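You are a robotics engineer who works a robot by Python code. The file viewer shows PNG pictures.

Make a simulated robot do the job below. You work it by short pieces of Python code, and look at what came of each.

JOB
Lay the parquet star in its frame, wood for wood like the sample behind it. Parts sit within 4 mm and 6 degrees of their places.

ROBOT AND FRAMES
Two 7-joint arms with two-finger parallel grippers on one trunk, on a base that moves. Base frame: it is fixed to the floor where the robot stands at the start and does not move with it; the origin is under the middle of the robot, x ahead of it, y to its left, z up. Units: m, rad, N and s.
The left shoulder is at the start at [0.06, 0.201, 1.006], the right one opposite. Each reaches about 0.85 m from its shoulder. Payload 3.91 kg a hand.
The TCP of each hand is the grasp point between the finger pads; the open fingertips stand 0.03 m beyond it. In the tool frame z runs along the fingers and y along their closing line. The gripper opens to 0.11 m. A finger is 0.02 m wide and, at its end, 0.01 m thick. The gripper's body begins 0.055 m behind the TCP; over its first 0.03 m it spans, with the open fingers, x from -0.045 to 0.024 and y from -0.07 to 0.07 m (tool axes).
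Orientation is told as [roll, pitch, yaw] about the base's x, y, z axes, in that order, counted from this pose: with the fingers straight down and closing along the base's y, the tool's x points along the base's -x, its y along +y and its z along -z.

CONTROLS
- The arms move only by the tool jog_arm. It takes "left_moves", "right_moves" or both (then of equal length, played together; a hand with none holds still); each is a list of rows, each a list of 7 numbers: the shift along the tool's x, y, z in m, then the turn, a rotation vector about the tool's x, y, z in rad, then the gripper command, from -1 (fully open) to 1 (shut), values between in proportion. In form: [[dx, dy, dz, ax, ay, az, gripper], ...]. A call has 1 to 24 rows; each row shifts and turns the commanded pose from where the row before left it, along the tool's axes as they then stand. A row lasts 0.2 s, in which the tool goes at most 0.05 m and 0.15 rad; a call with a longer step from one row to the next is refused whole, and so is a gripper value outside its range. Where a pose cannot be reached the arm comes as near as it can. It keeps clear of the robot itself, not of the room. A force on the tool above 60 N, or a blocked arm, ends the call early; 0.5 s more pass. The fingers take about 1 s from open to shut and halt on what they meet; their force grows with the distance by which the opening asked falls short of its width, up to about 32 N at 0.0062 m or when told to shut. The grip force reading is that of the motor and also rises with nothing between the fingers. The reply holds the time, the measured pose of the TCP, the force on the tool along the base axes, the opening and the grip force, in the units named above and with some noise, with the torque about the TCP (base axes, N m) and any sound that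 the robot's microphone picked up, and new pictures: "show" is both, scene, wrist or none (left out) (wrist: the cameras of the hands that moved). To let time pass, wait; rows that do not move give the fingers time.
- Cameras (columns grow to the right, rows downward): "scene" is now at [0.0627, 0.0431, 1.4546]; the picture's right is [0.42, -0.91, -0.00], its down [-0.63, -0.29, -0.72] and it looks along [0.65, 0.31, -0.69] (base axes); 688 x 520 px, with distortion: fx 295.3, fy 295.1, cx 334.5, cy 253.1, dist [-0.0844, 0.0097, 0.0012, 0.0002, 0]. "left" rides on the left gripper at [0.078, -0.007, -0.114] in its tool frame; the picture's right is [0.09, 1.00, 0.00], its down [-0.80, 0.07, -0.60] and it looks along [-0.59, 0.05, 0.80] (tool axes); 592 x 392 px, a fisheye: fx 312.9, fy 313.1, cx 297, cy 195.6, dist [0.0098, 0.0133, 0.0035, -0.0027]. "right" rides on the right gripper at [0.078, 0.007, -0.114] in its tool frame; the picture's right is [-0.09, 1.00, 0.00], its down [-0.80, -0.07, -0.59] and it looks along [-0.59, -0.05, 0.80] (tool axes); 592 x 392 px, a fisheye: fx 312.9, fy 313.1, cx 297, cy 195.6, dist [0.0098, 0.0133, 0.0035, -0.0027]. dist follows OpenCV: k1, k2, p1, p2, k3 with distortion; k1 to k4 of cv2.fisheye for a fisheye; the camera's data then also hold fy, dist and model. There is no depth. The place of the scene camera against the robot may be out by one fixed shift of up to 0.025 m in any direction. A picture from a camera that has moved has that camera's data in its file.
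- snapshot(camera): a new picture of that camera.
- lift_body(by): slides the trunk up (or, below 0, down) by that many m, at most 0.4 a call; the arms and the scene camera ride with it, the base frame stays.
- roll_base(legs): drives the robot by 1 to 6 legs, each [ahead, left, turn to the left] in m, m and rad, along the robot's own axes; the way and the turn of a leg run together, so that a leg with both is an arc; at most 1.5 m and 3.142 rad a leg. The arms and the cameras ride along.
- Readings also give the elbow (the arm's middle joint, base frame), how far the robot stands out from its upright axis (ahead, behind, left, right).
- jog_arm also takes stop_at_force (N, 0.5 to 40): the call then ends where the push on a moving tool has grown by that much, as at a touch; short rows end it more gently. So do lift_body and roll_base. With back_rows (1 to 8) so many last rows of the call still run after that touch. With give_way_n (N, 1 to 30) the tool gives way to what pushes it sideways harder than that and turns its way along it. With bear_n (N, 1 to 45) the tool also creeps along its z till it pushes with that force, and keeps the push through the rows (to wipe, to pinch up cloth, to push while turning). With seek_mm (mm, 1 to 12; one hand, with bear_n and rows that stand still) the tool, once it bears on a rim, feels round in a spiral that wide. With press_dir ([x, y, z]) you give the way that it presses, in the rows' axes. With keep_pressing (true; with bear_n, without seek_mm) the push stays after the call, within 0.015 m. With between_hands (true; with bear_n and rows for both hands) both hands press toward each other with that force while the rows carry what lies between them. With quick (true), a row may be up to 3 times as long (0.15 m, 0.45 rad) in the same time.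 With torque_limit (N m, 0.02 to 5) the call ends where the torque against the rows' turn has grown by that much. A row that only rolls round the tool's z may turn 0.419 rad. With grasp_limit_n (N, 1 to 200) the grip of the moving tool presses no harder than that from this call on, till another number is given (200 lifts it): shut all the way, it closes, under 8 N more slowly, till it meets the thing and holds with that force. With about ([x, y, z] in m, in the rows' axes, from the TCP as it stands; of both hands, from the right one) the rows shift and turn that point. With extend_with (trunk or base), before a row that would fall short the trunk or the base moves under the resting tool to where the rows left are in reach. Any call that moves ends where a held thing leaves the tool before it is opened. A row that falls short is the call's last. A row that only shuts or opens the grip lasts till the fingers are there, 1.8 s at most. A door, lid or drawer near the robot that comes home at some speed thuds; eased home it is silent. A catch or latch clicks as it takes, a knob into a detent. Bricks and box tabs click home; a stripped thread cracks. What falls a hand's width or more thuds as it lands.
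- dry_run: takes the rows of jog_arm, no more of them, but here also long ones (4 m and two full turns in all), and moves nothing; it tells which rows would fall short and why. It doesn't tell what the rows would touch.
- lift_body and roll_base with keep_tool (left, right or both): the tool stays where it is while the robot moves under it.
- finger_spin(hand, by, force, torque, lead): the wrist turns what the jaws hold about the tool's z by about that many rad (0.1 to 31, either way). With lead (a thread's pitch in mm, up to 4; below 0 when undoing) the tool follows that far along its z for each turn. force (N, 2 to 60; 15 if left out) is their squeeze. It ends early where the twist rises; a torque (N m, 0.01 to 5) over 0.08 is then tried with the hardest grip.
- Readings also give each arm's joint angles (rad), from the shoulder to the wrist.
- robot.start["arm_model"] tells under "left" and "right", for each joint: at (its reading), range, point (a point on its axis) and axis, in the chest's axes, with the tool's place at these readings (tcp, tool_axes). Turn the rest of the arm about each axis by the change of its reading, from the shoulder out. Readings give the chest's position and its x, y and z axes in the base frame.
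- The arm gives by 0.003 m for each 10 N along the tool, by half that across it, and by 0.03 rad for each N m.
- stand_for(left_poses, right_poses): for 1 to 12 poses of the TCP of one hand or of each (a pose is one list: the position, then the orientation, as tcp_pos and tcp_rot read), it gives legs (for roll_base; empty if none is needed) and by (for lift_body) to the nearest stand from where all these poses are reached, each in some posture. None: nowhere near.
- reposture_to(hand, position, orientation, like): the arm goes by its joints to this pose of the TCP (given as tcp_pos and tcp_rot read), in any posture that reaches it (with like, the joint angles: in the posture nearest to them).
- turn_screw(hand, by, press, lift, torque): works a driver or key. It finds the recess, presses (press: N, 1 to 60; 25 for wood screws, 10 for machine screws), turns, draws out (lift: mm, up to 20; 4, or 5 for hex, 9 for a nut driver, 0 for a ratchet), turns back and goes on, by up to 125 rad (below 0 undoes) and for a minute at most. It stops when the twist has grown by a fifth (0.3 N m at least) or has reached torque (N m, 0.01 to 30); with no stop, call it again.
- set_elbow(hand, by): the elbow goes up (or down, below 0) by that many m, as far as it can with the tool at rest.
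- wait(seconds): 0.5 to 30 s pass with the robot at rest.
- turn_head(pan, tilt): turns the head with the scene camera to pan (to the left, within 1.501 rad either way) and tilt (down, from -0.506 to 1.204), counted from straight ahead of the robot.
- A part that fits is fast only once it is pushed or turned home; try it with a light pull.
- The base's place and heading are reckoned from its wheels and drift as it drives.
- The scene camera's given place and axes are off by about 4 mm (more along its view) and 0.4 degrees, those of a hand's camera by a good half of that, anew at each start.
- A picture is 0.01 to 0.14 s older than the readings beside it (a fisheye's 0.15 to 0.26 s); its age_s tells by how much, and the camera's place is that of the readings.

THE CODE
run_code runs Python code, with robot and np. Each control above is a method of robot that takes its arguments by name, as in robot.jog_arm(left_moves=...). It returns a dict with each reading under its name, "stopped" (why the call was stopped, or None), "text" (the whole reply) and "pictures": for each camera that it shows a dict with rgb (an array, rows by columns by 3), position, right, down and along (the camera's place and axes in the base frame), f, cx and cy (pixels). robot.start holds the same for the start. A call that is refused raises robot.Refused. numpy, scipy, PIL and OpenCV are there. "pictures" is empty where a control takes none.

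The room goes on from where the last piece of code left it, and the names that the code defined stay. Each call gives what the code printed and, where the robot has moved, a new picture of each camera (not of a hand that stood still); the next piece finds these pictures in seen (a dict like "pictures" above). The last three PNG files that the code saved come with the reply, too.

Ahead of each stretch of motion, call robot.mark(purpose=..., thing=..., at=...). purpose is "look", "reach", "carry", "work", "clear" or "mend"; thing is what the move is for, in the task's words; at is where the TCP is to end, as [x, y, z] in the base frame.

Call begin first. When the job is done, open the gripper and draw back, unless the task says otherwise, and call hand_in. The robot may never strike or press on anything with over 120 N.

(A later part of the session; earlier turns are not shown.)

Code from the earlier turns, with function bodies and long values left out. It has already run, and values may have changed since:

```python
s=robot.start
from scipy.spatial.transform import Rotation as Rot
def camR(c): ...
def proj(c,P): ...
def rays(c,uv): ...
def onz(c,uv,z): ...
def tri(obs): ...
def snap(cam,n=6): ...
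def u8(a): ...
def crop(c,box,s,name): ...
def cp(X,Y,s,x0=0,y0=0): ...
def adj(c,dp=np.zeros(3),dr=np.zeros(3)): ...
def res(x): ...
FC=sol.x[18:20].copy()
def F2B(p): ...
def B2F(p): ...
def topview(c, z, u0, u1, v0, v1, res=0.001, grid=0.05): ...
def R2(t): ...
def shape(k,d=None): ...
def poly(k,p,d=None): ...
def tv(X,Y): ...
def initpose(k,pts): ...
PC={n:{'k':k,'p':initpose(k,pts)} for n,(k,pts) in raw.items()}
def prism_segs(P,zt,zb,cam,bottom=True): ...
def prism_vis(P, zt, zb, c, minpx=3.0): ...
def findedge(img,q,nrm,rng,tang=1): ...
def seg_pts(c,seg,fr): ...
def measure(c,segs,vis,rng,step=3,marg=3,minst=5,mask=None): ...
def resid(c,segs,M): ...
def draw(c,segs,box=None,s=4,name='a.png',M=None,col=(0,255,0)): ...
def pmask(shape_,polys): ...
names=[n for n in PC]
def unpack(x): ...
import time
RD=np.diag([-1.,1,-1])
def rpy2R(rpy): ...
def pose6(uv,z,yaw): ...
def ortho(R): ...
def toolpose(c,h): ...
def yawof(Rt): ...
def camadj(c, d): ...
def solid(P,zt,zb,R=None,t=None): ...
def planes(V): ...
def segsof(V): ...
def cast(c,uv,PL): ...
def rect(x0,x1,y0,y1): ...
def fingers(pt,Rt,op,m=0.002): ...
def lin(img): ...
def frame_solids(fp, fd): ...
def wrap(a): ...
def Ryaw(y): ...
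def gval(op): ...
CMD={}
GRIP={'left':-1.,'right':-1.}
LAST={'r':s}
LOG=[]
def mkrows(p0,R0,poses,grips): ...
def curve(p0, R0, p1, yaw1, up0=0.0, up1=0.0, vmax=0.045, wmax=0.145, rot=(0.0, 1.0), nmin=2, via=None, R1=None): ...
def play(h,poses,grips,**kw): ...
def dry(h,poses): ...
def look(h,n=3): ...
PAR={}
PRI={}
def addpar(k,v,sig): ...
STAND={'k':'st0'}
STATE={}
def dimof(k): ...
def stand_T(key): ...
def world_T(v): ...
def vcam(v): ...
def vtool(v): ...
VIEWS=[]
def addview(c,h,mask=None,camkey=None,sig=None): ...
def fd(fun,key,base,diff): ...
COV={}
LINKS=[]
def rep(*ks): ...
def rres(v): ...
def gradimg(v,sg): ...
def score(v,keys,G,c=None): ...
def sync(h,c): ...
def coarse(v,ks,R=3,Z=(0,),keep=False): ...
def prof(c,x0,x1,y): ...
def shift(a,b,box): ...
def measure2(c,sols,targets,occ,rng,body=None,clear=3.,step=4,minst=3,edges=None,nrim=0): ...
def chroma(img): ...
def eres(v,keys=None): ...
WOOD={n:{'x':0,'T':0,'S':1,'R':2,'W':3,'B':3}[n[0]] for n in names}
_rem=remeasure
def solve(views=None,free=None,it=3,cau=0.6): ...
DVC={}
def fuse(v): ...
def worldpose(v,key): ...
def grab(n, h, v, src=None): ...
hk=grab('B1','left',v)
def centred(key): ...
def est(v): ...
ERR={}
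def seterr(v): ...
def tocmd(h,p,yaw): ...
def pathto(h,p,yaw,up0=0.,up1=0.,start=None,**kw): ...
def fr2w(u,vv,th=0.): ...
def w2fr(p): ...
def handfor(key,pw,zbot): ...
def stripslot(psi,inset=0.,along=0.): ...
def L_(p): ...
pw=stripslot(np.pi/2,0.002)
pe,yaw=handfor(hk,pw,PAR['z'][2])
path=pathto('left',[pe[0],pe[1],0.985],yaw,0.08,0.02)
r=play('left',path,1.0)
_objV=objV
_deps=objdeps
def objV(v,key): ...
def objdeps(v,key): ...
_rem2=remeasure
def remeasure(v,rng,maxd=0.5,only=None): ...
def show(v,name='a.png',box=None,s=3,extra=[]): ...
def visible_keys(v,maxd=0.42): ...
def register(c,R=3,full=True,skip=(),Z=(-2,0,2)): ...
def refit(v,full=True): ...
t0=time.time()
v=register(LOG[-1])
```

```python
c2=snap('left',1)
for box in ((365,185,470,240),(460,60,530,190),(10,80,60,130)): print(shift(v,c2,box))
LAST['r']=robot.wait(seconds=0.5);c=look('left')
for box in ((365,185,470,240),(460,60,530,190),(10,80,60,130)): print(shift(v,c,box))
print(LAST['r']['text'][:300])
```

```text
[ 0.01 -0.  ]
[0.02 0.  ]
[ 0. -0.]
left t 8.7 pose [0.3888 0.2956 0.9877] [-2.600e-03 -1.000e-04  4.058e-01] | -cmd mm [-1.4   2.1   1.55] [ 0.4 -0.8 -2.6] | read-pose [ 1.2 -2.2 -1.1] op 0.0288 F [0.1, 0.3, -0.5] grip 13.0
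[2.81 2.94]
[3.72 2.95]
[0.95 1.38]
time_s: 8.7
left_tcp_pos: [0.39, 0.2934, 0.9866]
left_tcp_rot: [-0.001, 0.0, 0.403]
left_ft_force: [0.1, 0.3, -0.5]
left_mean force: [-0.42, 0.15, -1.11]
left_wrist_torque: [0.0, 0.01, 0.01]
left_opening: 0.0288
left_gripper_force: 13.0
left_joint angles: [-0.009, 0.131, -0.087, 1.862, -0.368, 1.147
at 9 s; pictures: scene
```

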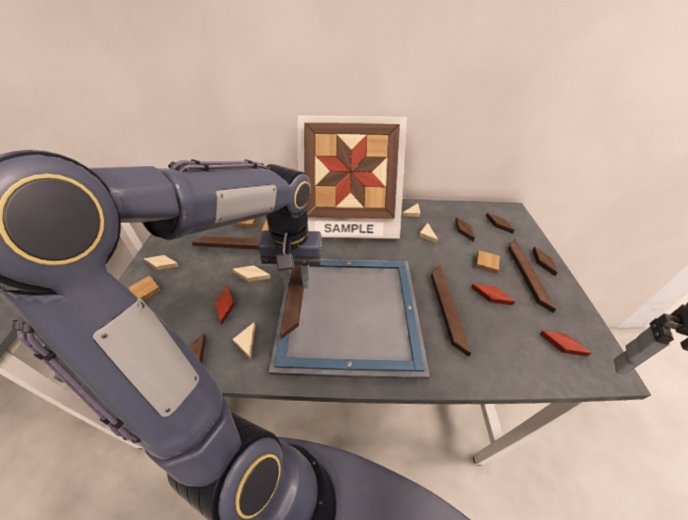

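```python
def fuse(v):
    m=np.r_[0.85*(v['read'][0]-v['tool'][0]),0.6*Rot.from_matrix(v['read'][1]@v['tool'][1].T).as_rotvec()]
    addpar(v['id'],m,[.0006]*3+[.0015]*3)
for w in VIEWS:
    if w['h']!='scene':
        old=PAR[w['id']].copy();fuse(w);PAR[w['id']][:]=old
        if w['id'] in ('v4','v7'): PRI[w['id']][1][:]=[.004]*3+[.006]*3
        if w['id']=='v5': PRI[w['id']][1][:]=[.001]*3+[.002]*3
v=register(LOG[-1])
rep('cam_left','z','dim','fr','frame','scr',hk)
def settle(h,t=0.5):
    LAST['r']=robot.wait(seconds=t);return look(h)
pw=stripslot(np.pi/2,0.002);pe,yaw=handfor(hk,pw,PAR['z'][3]+0.003);print(pe,yaw)
r=play('left',pathto('left',pe,yaw,0,0.02,vmax=0.03),1.0);c=settle('left')
v=register(c)
rep('cam_left','z','dim','fr','frame','scr',hk)
def heldstate(v,key):
    cw,R=worldpose(v,key);q=w2fr([cw[0],cw[1],np.arctan2(R[1,0],R[0,0])])
    print('held in frame: u,v mm',np.round(q[:2]*1e3,2),'deg',round(np.degrees(q[2]),2),'bottom over floor',round((cw[2]-PAR['z'][1]-PAR['z'][2])*1e3,2),'tilt mrad',np.round(R2(-PAR['frame'][2])@R[:2,2]*1e3,1));return q
heldstate(v,hk);print(w2fr(pw));show(v);
```

```text
v8 coarse [-1. -1.  0.] corr [ 0.5 -1.6 -1.   1.   0.1 -0.1] true-cmd [-0.92  0.54  0.58] [ 1.5 -0.7 -2.7]
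v8 {'rim0': (7, 0.23), 'rim1': (29, 0.15), 'rim3': (136, 0.19), 'xD2@t': (42, 0.1), 'B1@h': (52, 0.12), 'R1@t': (66, 0.19), 'xT@t': (33, 0.07), 'T1@t': (41, 0.15), 'B2@t': (1, 0.08), 'B3@t': (20, 0.1), 'scr3': (12, 0.12)}
cam_left [ 2.01 -0.74 -0.83  2.11  1.18 -1.15] +- [0.36 1.14 1.17 1.2  1.27 1.45]
z [862.11  15.16 873.46 880.83] +- [1.33 0.18 1.47 1.33]
dim [ 56.66  57.33  56.42 255.44  29.17] +- [0.23 0.33 0.28 0.72 0.14]
fr [128.55 147.56] +- [0.46 0.45]
frame [434.55 189.54 405.23] +- [1.04 0.62 1.77]
scr [138.35   4.7    0.62] +- [0.32 0.4  0.2 ]
B1@h [ 4.30000e-01 -5.00000e-02  3.13979e+03 -2.32300e+01 -2.00000e-02
 -1.07000e+00] +- [1.12 0.29 2.07 1.29 2.2  2.21]
[0.38999416 0.29231594 0.92221726] 0.40703381559504326
left t 10.3 pose [0.3893 0.2903 0.9218] [-2.300e-03 -4.000e-04  4.062e-01] | -cmd mm [-1.58 -1.45  0.19] [-0.5 -2.  -3.5] | read-pose [0.7 0.1 1.2] op 0.0288 F [1.5, 0.1, -1.0] grip 12.5
v9 coarse [ 0. -1.  0.] corr [ 1.   0.   0.7 -0.1  1.2 -0.9] true-cmd [-0.58 -1.44  0.9 ] [-0.6 -0.8 -4.5]
v9 {'rim0': (24, 0.28), 'rim1': (30, 0.18), 'rim3': (69, 0.2), 'xD1@t': (4, 0.04), 'B1@h': (24, 0.12), 'R1@t': (81, 0.19), 'T1@t': (63, 0.09)}
cam_left [ 2.03 -0.71 -0.72  2.56  1.03 -1.2 ] +- [0.35 1.12 1.17 1.08 1.17 1.36]
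z [862.19  15.15 873.51 880.88] +- [1.32 0.18 1.41 1.32]
dim [ 56.62  57.27  56.39 255.28  29.16] +- [0.22 0.33 0.25 0.7  0.13]
fr [128.51 147.53] +- [0.44 0.43]
frame [434.24 189.54 404.21] +- [0.99 0.58 1.68]
scr [138.3    4.72   0.62] +- [0.31 0.41 0.2 ]
B1@h [ 4.20000e-01 -7.00000e-02  3.13964e+03 -2.32500e+01 -5.00000e-02
 -9.90000e-01] +- [1.09 0.29 1.99 1.29 2.18 2.2 ]
held in frame: u,v mm [ -0.32 109.83] deg 179.95 bottom over floor 10.63 tilt mrad [-0.3  2. ]
[ 1.72345633e-04  1.11840604e-01 -3.14057867e+00]
at 10 s; pictures: scene, left, a.png
```

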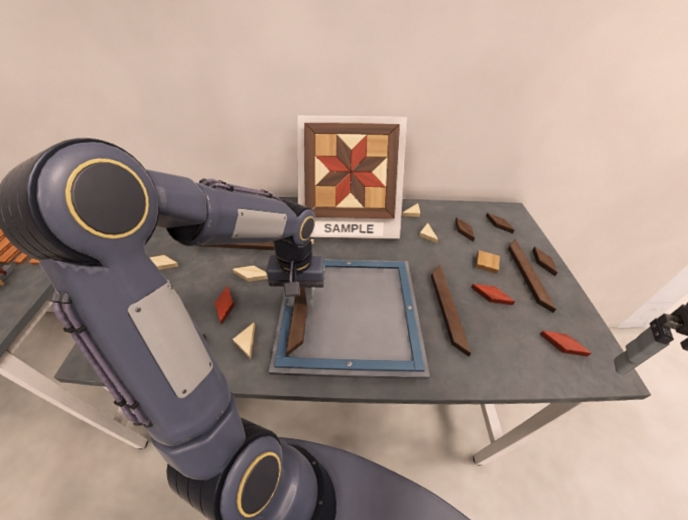

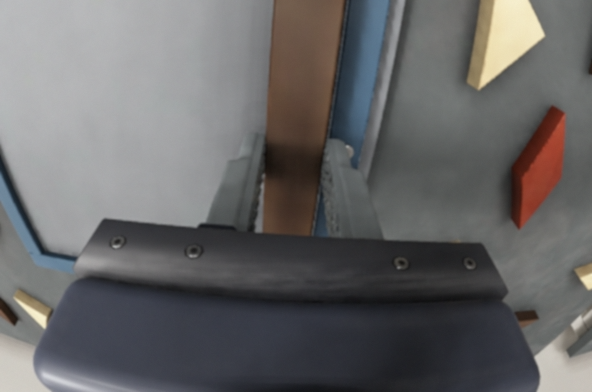

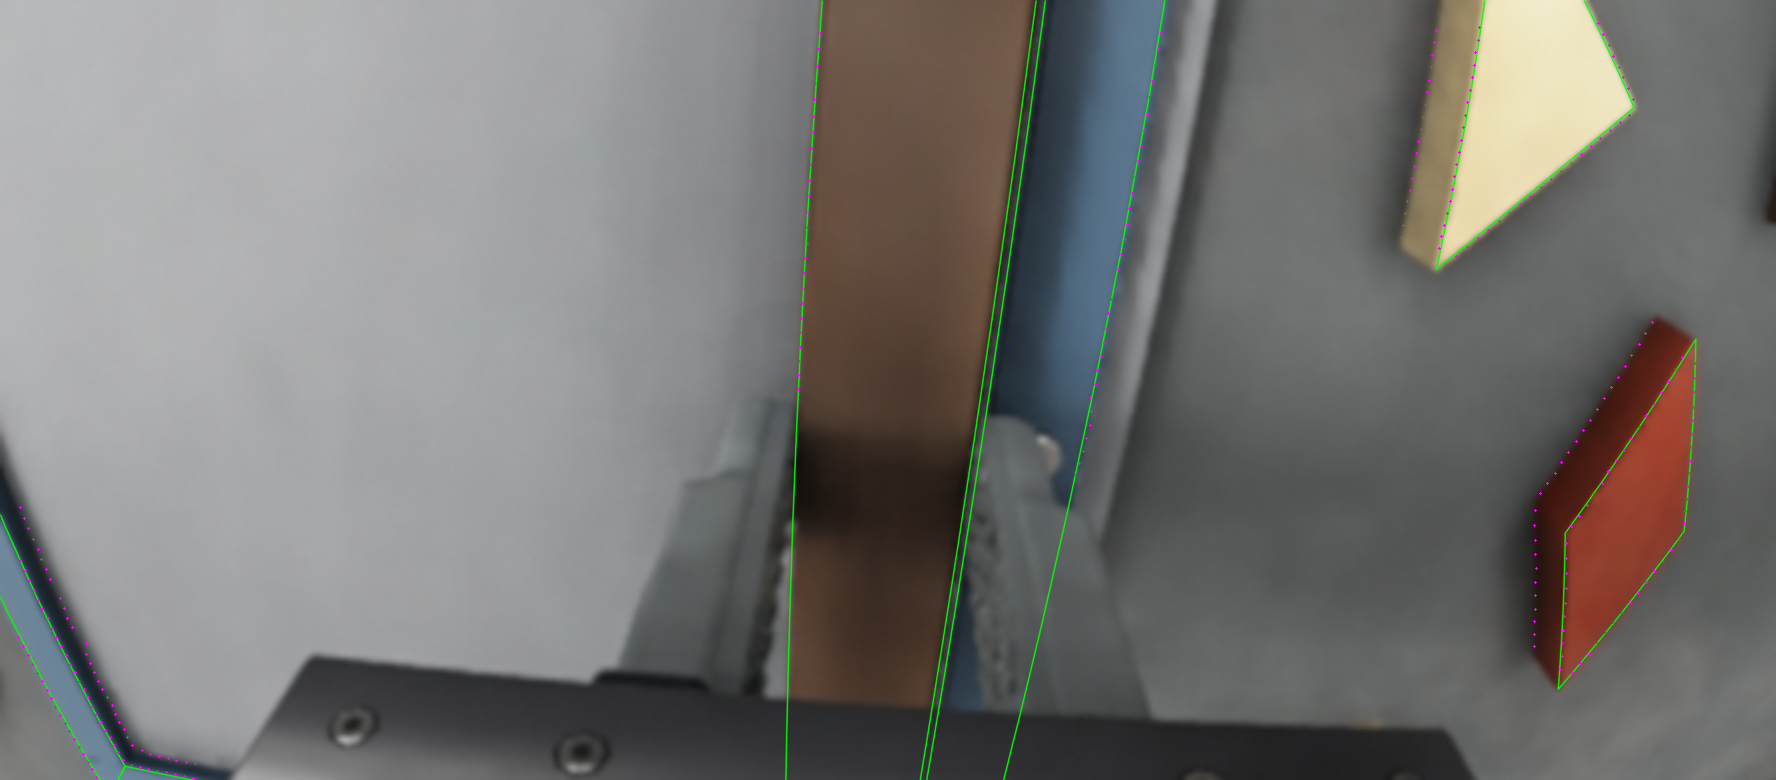

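```python
def line(h,p,yaw,n,start=None):
    pc,Rc=tocmd(h,p,yaw);p0,R0=start or CMD[h];rv=Rot.from_matrix(R0.T@Rc).as_rotvec()
    return [(p0+(pc-p0)*t,R0@Rot.from_rotvec(rv*t).as_matrix()) for t in np.arange(1,n+1)/n]
pw=stripslot(np.pi/2,0.0025);pe,yaw=handfor(hk,pw,PAR['z'][2]+0.0025)
r=play('left',line('left',pe,yaw,3),1.0,stop_at_force=3);print(r['text'][:260])
c=settle('left');print(LAST['r']['left_mean force'],LAST['r']['left_wrist_torque'])
v=register(c);heldstate(v,hk);show(v);crop(snap('scene',3),(260,245,340,385),8,'b.png')
```

```text
time_s: 11.3
left_tcp_pos: [0.3905, 0.2927, 0.9131]
left_tcp_rot: [-0.001, 0.001, 0.403]
left_ft_force: [0.4, 0.1, -1.1]
left_wrist_torque: [0.0, 0.0, -0.01]
left_opening: 0.0288
left_gripper_force: 12.6
left_joint angles: [0.038, 0.253, -0.122, 1.972, -0.403,
left t 11.8 pose [0.3894 0.2932 0.9138] [-0.0018  0.0012  0.4057] | -cmd mm [-1.22 -0.15  0.3 ] [-2.7 -0.5 -4.9] | read-pose [ 1.2 -0.5 -0.4] op 0.0288 F [-0.4, 0.1, -0.9] grip 12.2
[0.3, 0.23, -0.84] [-0.02, 0.02, -0.02]
v10 coarse [-1.  0.  0.] corr [ 0.7 -0.3  0.1  0.1 -0.  -0.7] true-cmd [-0.51 -0.42  0.44] [-2.6 -0.5 -5.6]
v10 {'rim0': (28, 0.29), 'rim1': (30, 0.15), 'rim3': (51, 0.13), 'xD1@t': (3, 0.1), 'B1@h': (24, 0.12), 'R1@t': (82, 0.21), 'T1@t': (66, 0.1)}
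held in frame: u,v mm [  0.37 112.44] deg 179.95 bottom over floor 2.14 tilt mrad [0.1 1.8]
at 12 s; pictures: scene, left, a.png, b.png
```

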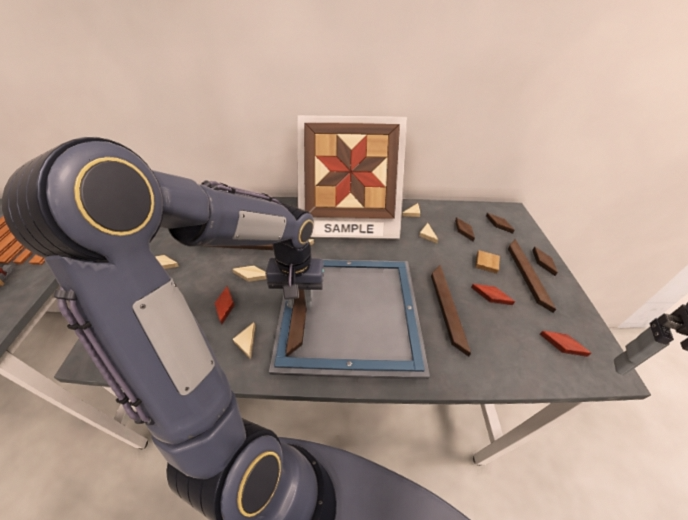

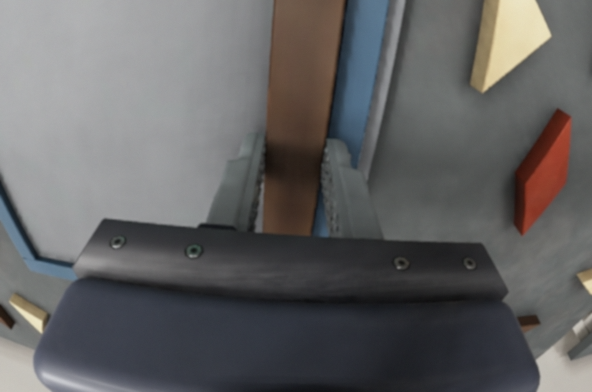

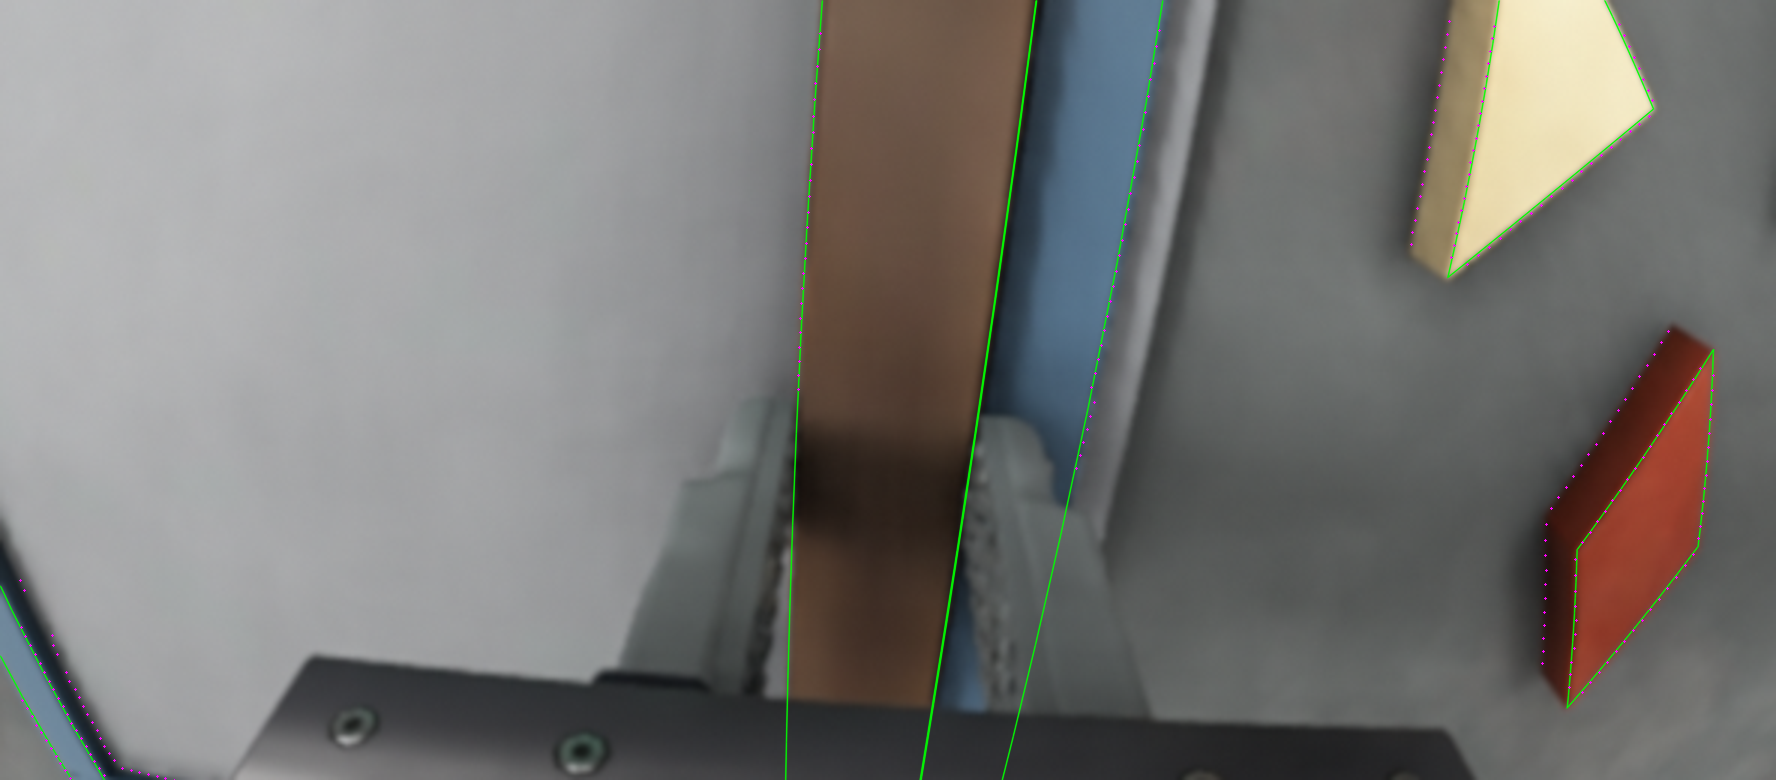

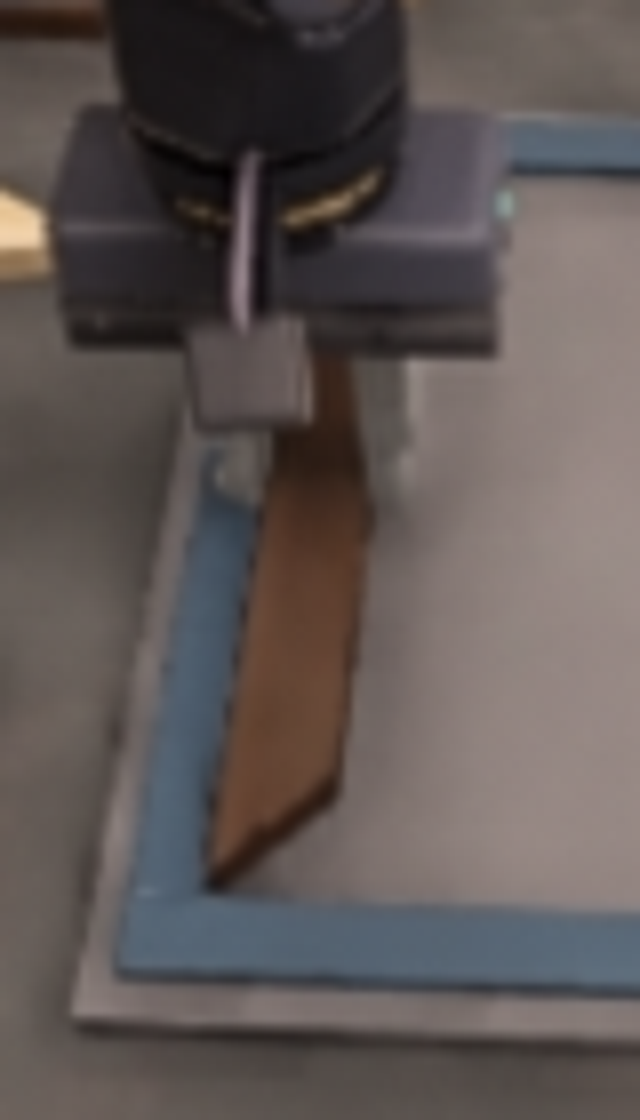

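```python
pw=stripslot(np.pi/2,-0.0002);pe,yaw=handfor(hk,pw,PAR['z'][2]+0.0012)
path=line('left',pe,yaw,2)
path+=line('left',pe-[0,0,0.003],yaw,4,start=path[-1])
r=play('left',path,1.0,stop_at_force=4);print(r['text'][:360])
c=settle('left');print(LAST['r']['left_mean force'],LAST['r']['left_wrist_torque'])
v=register(c);heldstate(v,hk);show(v);
```

```text
time_s: 13.2
left_tcp_pos: [0.3893, 0.2937, 0.9122]
left_tcp_rot: [0.004, 0.003, 0.408]
left_ft_force: [0.9, -2.0, 1.9]
left_wrist_torque: [-0.04, -0.03, -0.17]
left_opening: 0.0288
left_gripper_force: 12.2
left_joint angles: [0.037, 0.253, -0.124, 1.977, -0.41, 0.901, 0.506]
left_elbow: [0.1434, 0.3187, 1.3132]
right_tcp_pos: [0.3344, -0.272, 1.1371]
right_
left t 13.7 pose [0.3889 0.2936 0.9123] [4.000e-03 1.000e-04 4.086e-01] | -cmd mm [-0.64 -1.13  2.76] [ 1.1  1.2 -3. ] | read-pose [ 0.4  0.1 -0.1] op 0.0288 F [0.6, -2.1, 1.0] grip 12.6
[1.1, -1.47, 0.83] [-0.08, -0.03, -0.14]
v11 coarse [-1.  0.  0.] corr [-0.2  0.1  0.1 -0.3  1.8 -0.1] true-cmd [-0.87 -1.05  2.85] [ 0.7  3.  -3. ]
v11 {'rim0': (30, 0.23), 'rim1': (29, 0.13), 'rim3': (48, 0.2), 'xD1@t': (4, 0.1), 'B1@h': (52, 0.5), 'R1@t': (82, 0.15), 'T1@t': (68, 0.08)}
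held in frame: u,v mm [ -0.77 113.94] deg -179.88 bottom over floor 0.68 tilt mrad [ 0.9 -4.3]
at 14 s; pictures: scene, a.png
```

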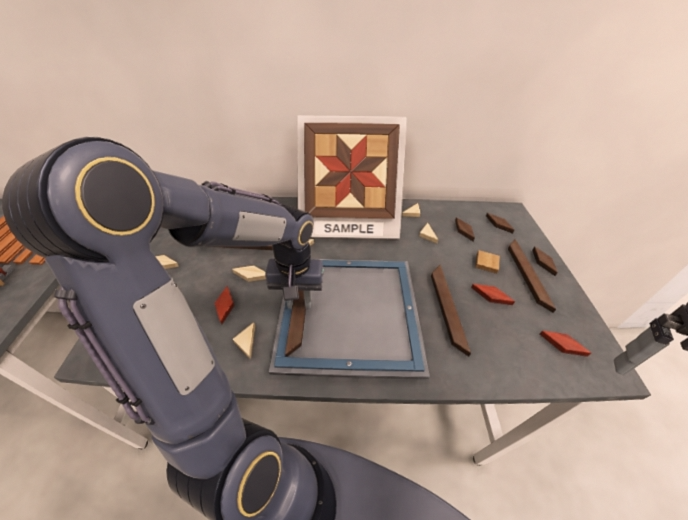

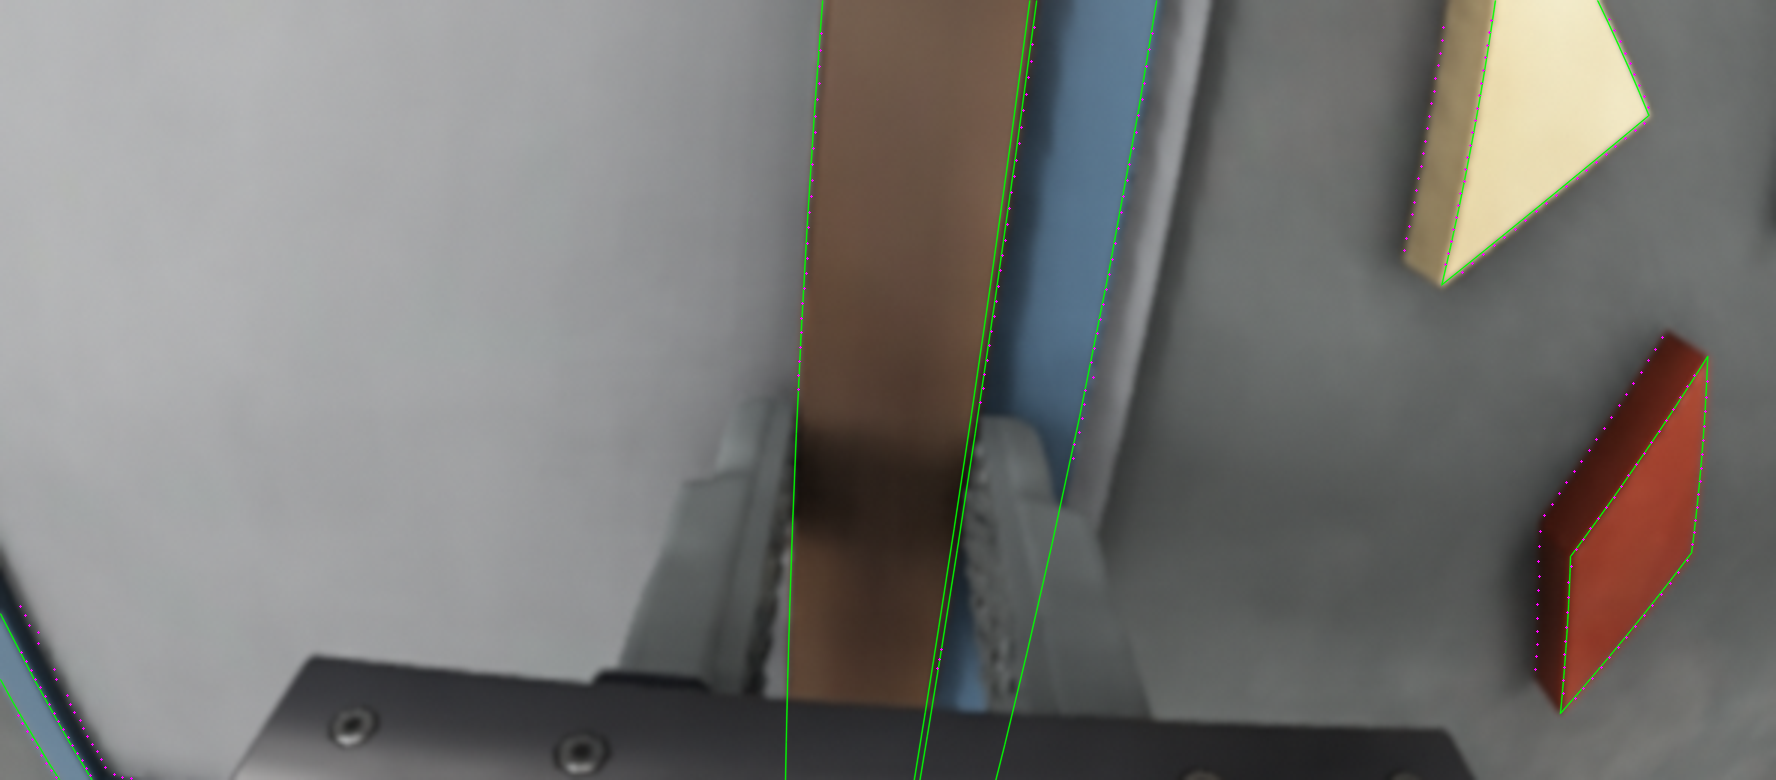

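```python
def drop(n,v,sig=(.0008,.0008,.015)):
    key=STATE[n];cw,R=worldpose(v,key);k2=n+'@f'
    while k2 in PAR: k2+='f'
    addpar(k2,[cw[0],cw[1],np.arctan2(R[1,0],R[0,0])],sig);STATE[n]=k2;return k2
def where(*ns):
    for n in ns:
        q=w2fr(PAR[STATE[n]]);print(STATE[n],np.round(q[:2]*1e3,2),round(np.degrees(q[2]),2),'+-',np.round(COV.get(STATE[n],np.zeros(3))*[1e3,1e3,57.3],2))
v['skip'].add(hk);v['M'].pop(hk,None)
drop('B1',v,(.0006,.0006,.004))
robot.mark(purpose='clear',thing='left border strip',at=L_(CMD['left'][0]+[0,0,0.03]))
r=play('left',[CMD['left']],gval(0.040));print(r['left_opening'],r['left_ft_force'])
c=look('left');v=register(c);where('B1');show(v,'a.png')
ERR['left']=(np.array([-0.0006,-0.0002,0.0004]),Rot.from_rotvec([0,0,-0.003]).as_matrix())
p=PAR['B2@t'];path=pathto('left',[p[0],p[1],1.01],p[2],0.08,0.0,rot=(0.12,1));print(len(path),dry('left',path)['text'])
robot.mark(purpose='reach',thing='near border strip',at=L_([p[0],p[1],0.9]))
r=play('left',path,[GRIP['left']]*2+[gval(0.05)]*(len(path)-2));c=settle('left');print(r['left_joint angles'])
v=register(c);rep('cam_left','z','dim','fr');show(v,'b.png');
```

```text
0.0397 [1.0, -0.8, 4.3]
left t 14.5 pose [0.3887 0.294  0.9119] [5.600e-03 1.000e-04 4.087e-01] | -cmd mm [-0.82 -0.75  2.37] [ 2.5  1.8 -2.8] | read-pose [ 0.4  0.1 -0.1] op 0.0397 F [1.0, -0.8, 4.3] grip 0.1
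v12 coarse [0. 0. 0.] corr [-0.1  0.   0.1 -1.5  1.  -0.5] true-cmd [-0.96 -0.7   2.46] [ 1.1  2.8 -3.3]
v12 {'rim0': (32, 0.18), 'rim1': (25, 0.12), 'rim3': (45, 0.23), 'xD1@t': (4, 0.13), 'B1@f': (96, 0.18), 'R1@t': (82, 0.14), 'T1@t': (68, 0.07)}
B1@f [ -0.86 114.11] -179.96 +- [0.57 0.39 0.13]
14 every row is in reach
left t 18.4 pose [0.5059 0.5798 1.0105] [-1.300e-03  1.100e-03 -1.214e+00] | -cmd mm [-1.5  -0.27  0.9 ] [ 0.6  1.6 -3.3] | read-pose [ 0.1 -0.1  0.2] op 0.0501 F [0.0, -0.1, 1.1] grip 0.0
[0.567, 0.721, 0.012, 0.611, -0.304, 1.614, -1.817]
v13 coarse [-1. -3.  0.] corr [ 0.2 -1.   0.2 -0.4 -0.6  0.3] true-cmd [-1.27 -1.27  1.08] [ 0.2  1.  -2.9]
v13 {'rim1': (13, 0.11), 'xD2@t': (33, 0.14), 'B1@f': (6, 0.14), 'R1@t': (45, 0.15), 'xT@t': (11, 0.17), 'T1@t': (29, 0.19), 'B2@t': (105, 0.14), 'T2@t': (1, 0.22), 'S2@t': (61, 0.09), 'S3@t': (6, 0.05), 'R2@t': (1, 0.01)}
cam_left [ 1.83  0.94  0.28  1.24  2.2  -2.41] +- [0.3  0.87 1.06 0.81 0.93 1.1 ]
z [861.87  15.2  873.71 880.56] +- [1.3  0.16 1.31 1.3 ]
dim [ 56.72  57.39  56.43 255.54  29.16] +- [0.2  0.29 0.2  0.65 0.11]
fr [128.51 147.46] +- [0.39 0.38]
at 18 s; pictures: scene, left, a.png, b.png
```

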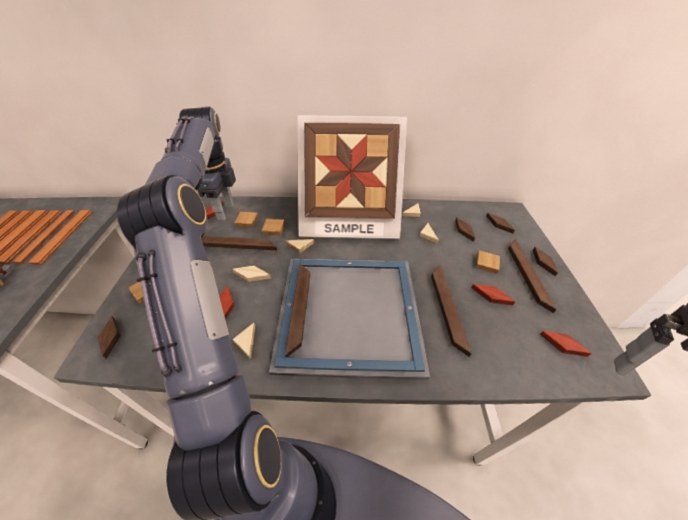

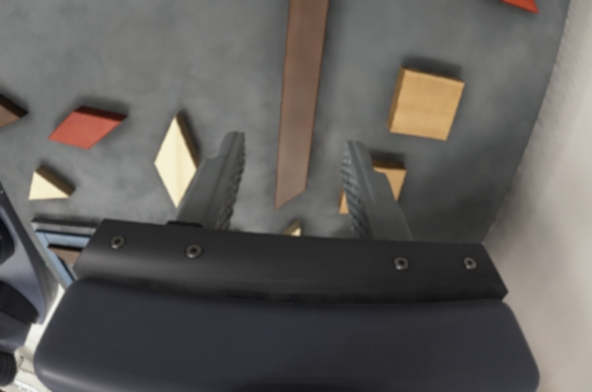

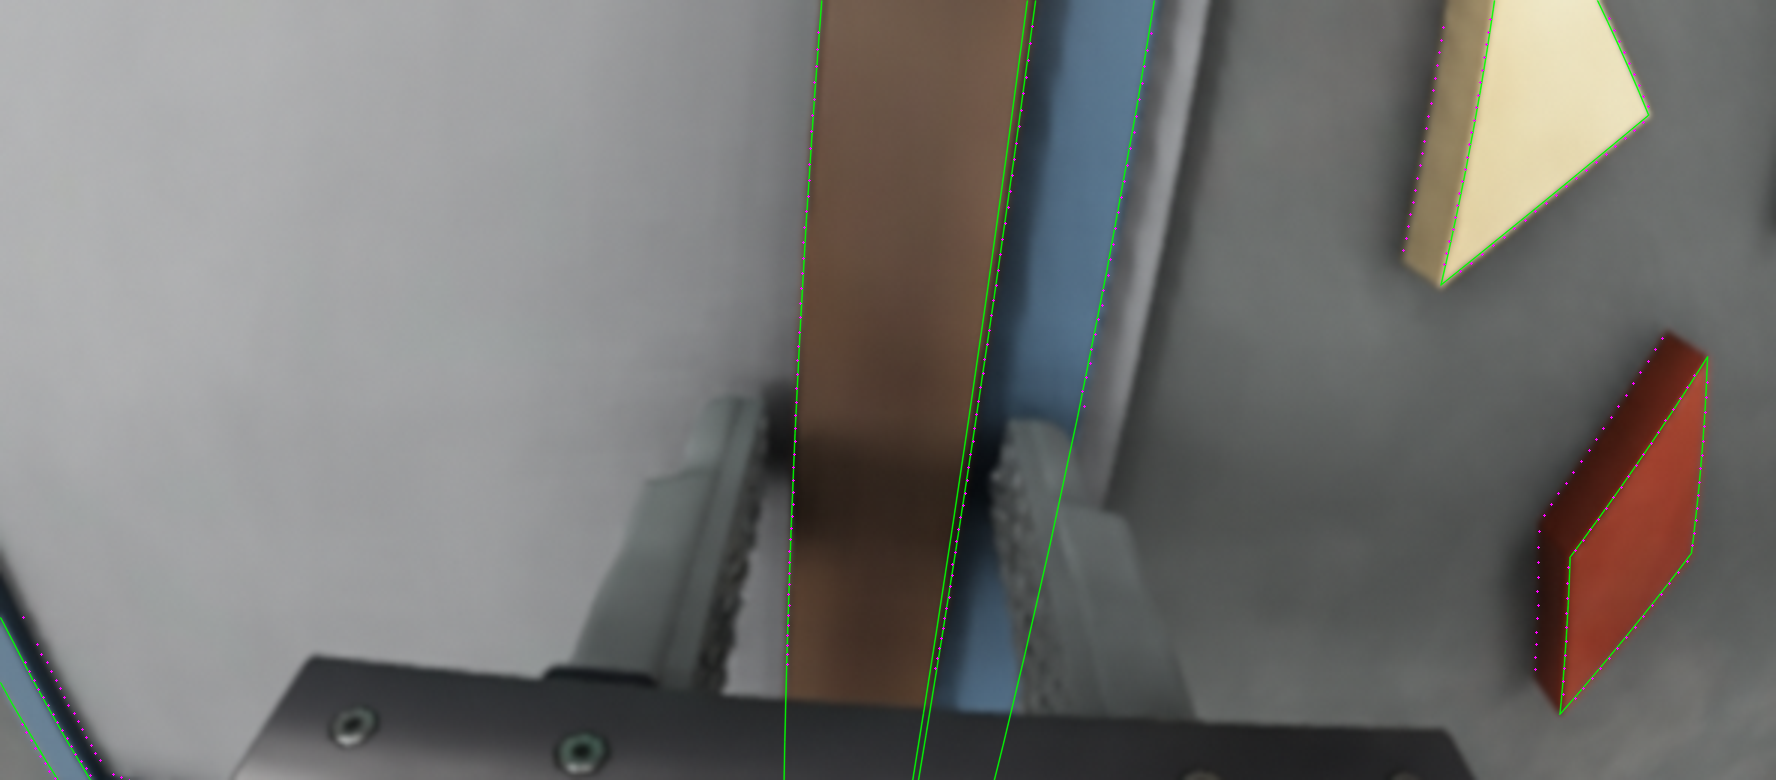

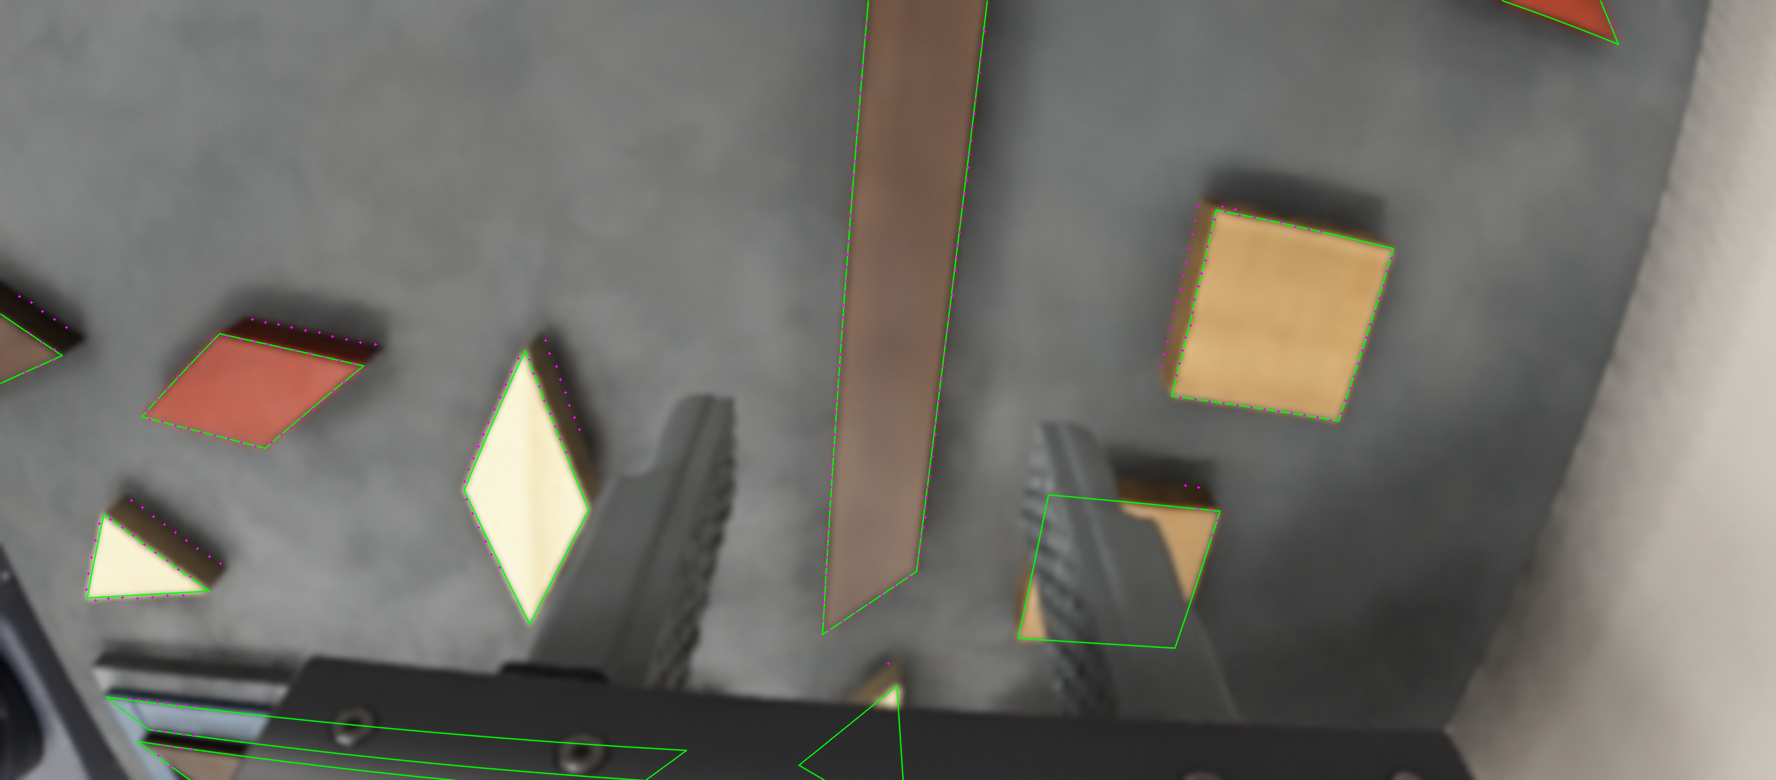

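```python
def pick(n,h,yaw,depth=0.006,force=15,shift=(0,0)):
    p=PAR[STATE[n]];z=PAR['z'];pe=np.r_[p[:2]+R2(yaw)@shift,z[0]+z[1]+0.030-depth]
    path=pathto(h,pe,yaw,0,min(0.03,0.4*(CMD[h][0][2]-pe[2])),vmax=0.03)
    r=play(h,path+[path[-1]]*2,[GRIP[h]]*(len(path)+1)+[1.0],grasp_limit_n=force)
    c=look(h);v=addview(c,h);fuse(v);v['skip']={STATE[n]}
    ks=visible_keys(v);b=coarse(v,ks,2,(-1.5,0,1.5)) if ks else 0
    for rng in (3,2):
        remeasure(v,rng);solve([v],[v['id']],cau=rng/2.5,it=2)
    v['skip']=set();key=grab(n,h,v);centred(key);PAR[key][1:3]=PRI[key][0][1:3]
    remeasure(v,3);solve([v],[v['id'],key],cau=1.5);remeasure(v,2);refit(v);seterr(v)
    print('true-cmd',np.round(ERR[h][0]*1e3,2),np.round(Rot.from_matrix(ERR[h][1]).as_rotvec()*1e3,1));rres(v)
    q=PAR[key];print(key,'x,y mm',np.round(q[:2]*1e3,2),'deg',round(np.degrees(q[2]),2),'depth',round(30+q[3]*1e3,2),'tilt',np.round(q[4:]*1e3,1))
    return v,key
v,hk=pick('B2','left',PAR['B2@t'][2]);show(v,'a.png');
```

```text
left t 21.6 pose [0.5098 0.5818 0.9022] [-2.6000e-03 -1.0000e-04 -1.2147e+00] | -cmd mm [-0.67 -1.07  2.2 ] [-0.8  3.5 -3.9] | read-pose [ 0.7  0.5 -0.4] op 0.029 F [-0.2, -0.2, -0.2] grip 15.7
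true-cmd [-0.9  -0.38  1.94] [-0.9  2.9 -3.5]
v14 {'rim1': (4, 0.07), 'xD2@t': (17, 0.23), 'R1@t': (33, 0.09), 'T1@t': (8, 0.18), 'B2@h': (53, 0.14), 'S2@t': (107, 0.12), 'R2@t': (5, 0.06)}
B2@h x,y mm [1.03 0.06] deg -0.03 depth 5.14 tilt [2.1 0.4]
at 22 s; pictures: scene, left, a.png
```

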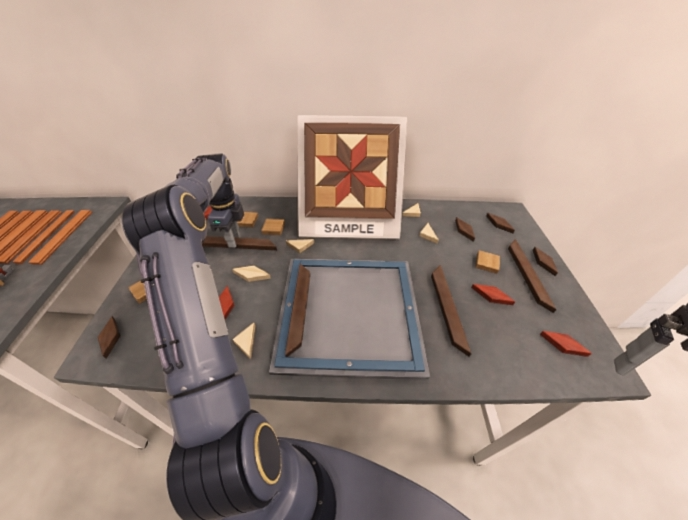

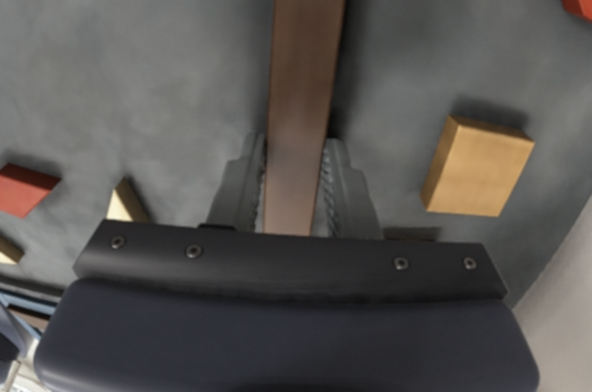

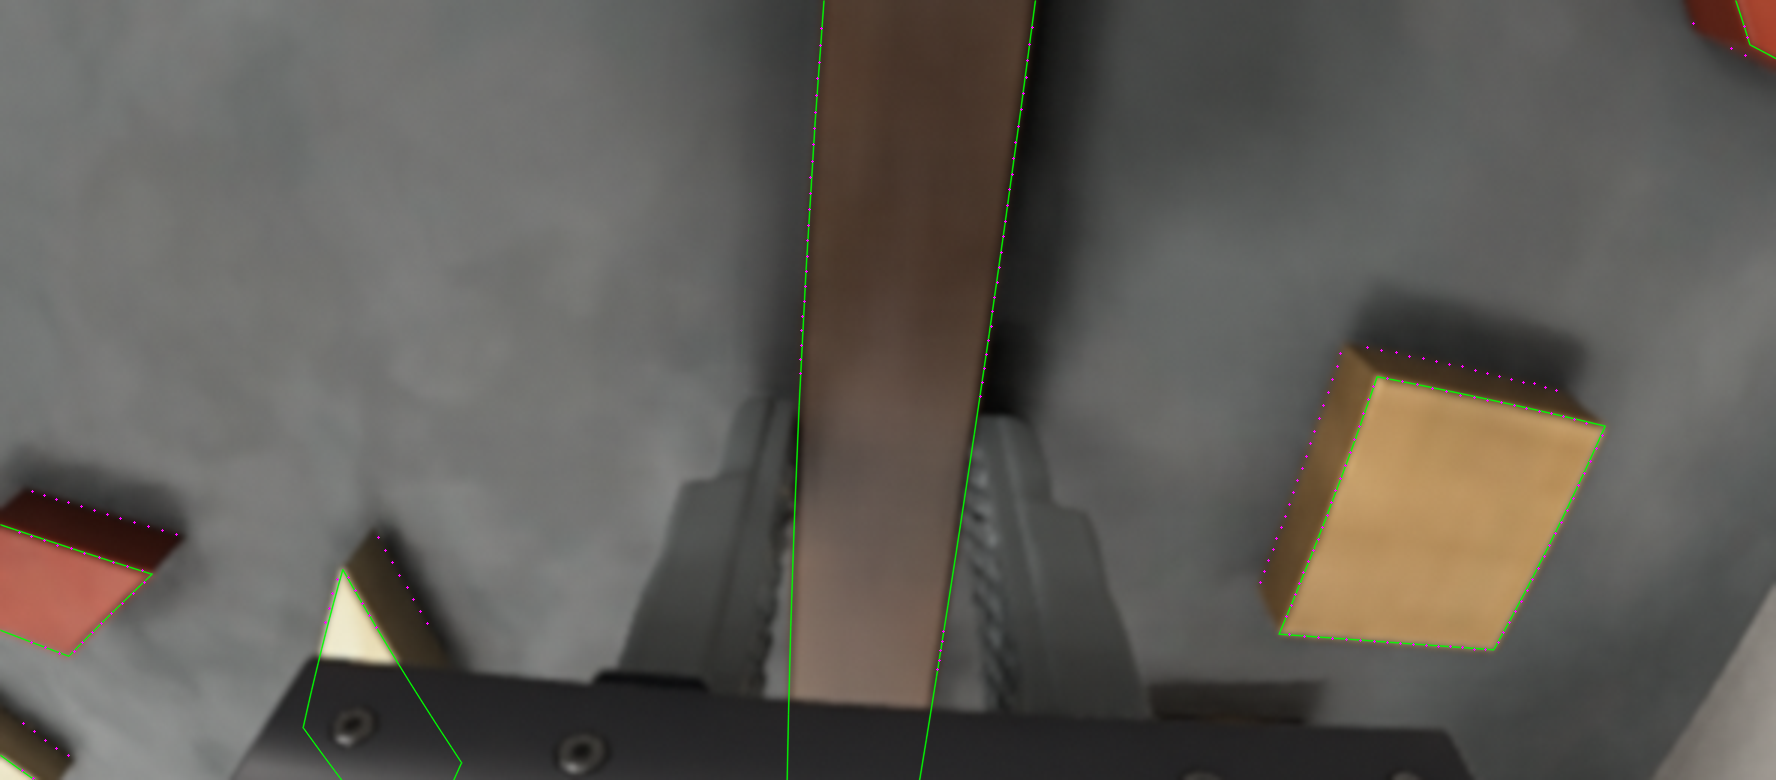

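```python
ERRM={'left':(np.array([-0.0007,-0.0004,0.0007]),Rot.from_rotvec([0,0.001,-0.0035]).as_matrix())}
def carrypath(h,pe,yaw,up0=0.08,up1=0.05,**kw):
    ERR[h]=ERRM.get(h,ERR[h]);kw.setdefault('rot',(0.1,0.88))
    path=pathto(h,pe+[0,0,0.022],yaw,up0,up1,**kw)
    for dz in (0.010,0.003,0): path.append(tocmd(h,pe+[0,0,dz],yaw))
    return path
pw=stripslot(np.pi,-0.003);pe,yaw=handfor(hk,pw,PAR['z'][3]+0.004)
path=carrypath('left',pe,yaw);print(len(path),dry('left',path)['text'],pe,yaw)
robot.mark(purpose='carry',thing='near border strip',at=L_(pe-[0,0,0.01]))
r=play('left',path,1.0);c=settle('left');print(LAST['r']['left_mean force'],LAST['r']['left_wrist_torque'],r['left_joint angles'])
v=register(c);heldstate(v,hk);where('B1');show(v);cs=snap('scene',4);crop(cs,(260,310,440,385),8,'b.png')
```

```text
16 every row is in reach [0.32896154 0.14524891 0.9245762 ] -1.166535540611969
left t 25.6 pose [0.3259 0.1455 0.9259] [ 1.1000e-03 -1.5000e-03 -1.1684e+00] | -cmd mm [-3.78 -0.18  2.05] [-0.9 -0.6 -5.3] | read-pose [ 1.4 -1.3 -0.2] op 0.029 F [-0.1, -0.3, -0.7] grip 15.8
[0.05, -0.27, -1.06] [0.03, 0.0, 0.04] [-0.099, 0.225, 0.274, 2.19, -0.492, 0.927, -0.463]
v15 coarse [1. 3. 0.] corr [ 1.1  0.4 -0.6  0.9  0.5  0.1] true-cmd [-2.67  0.24  1.41] [-0.  -0.1 -5.2]
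v15 {'rim0': (99, 0.22), 'rim2': (24, 0.13), 'B1@f': (3, 0.15), 'B2@h': (54, 0.15)}
held in frame: u,v mm [-117.84    2.86] deg -90.14 bottom over floor 11.49 tilt mrad [-3.1 -0. ]
B1@f [ -2.41 114.43] -179.92 +- [0.53 0.32 0.12]
at 26 s; pictures: scene, left, a.png, b.png
```

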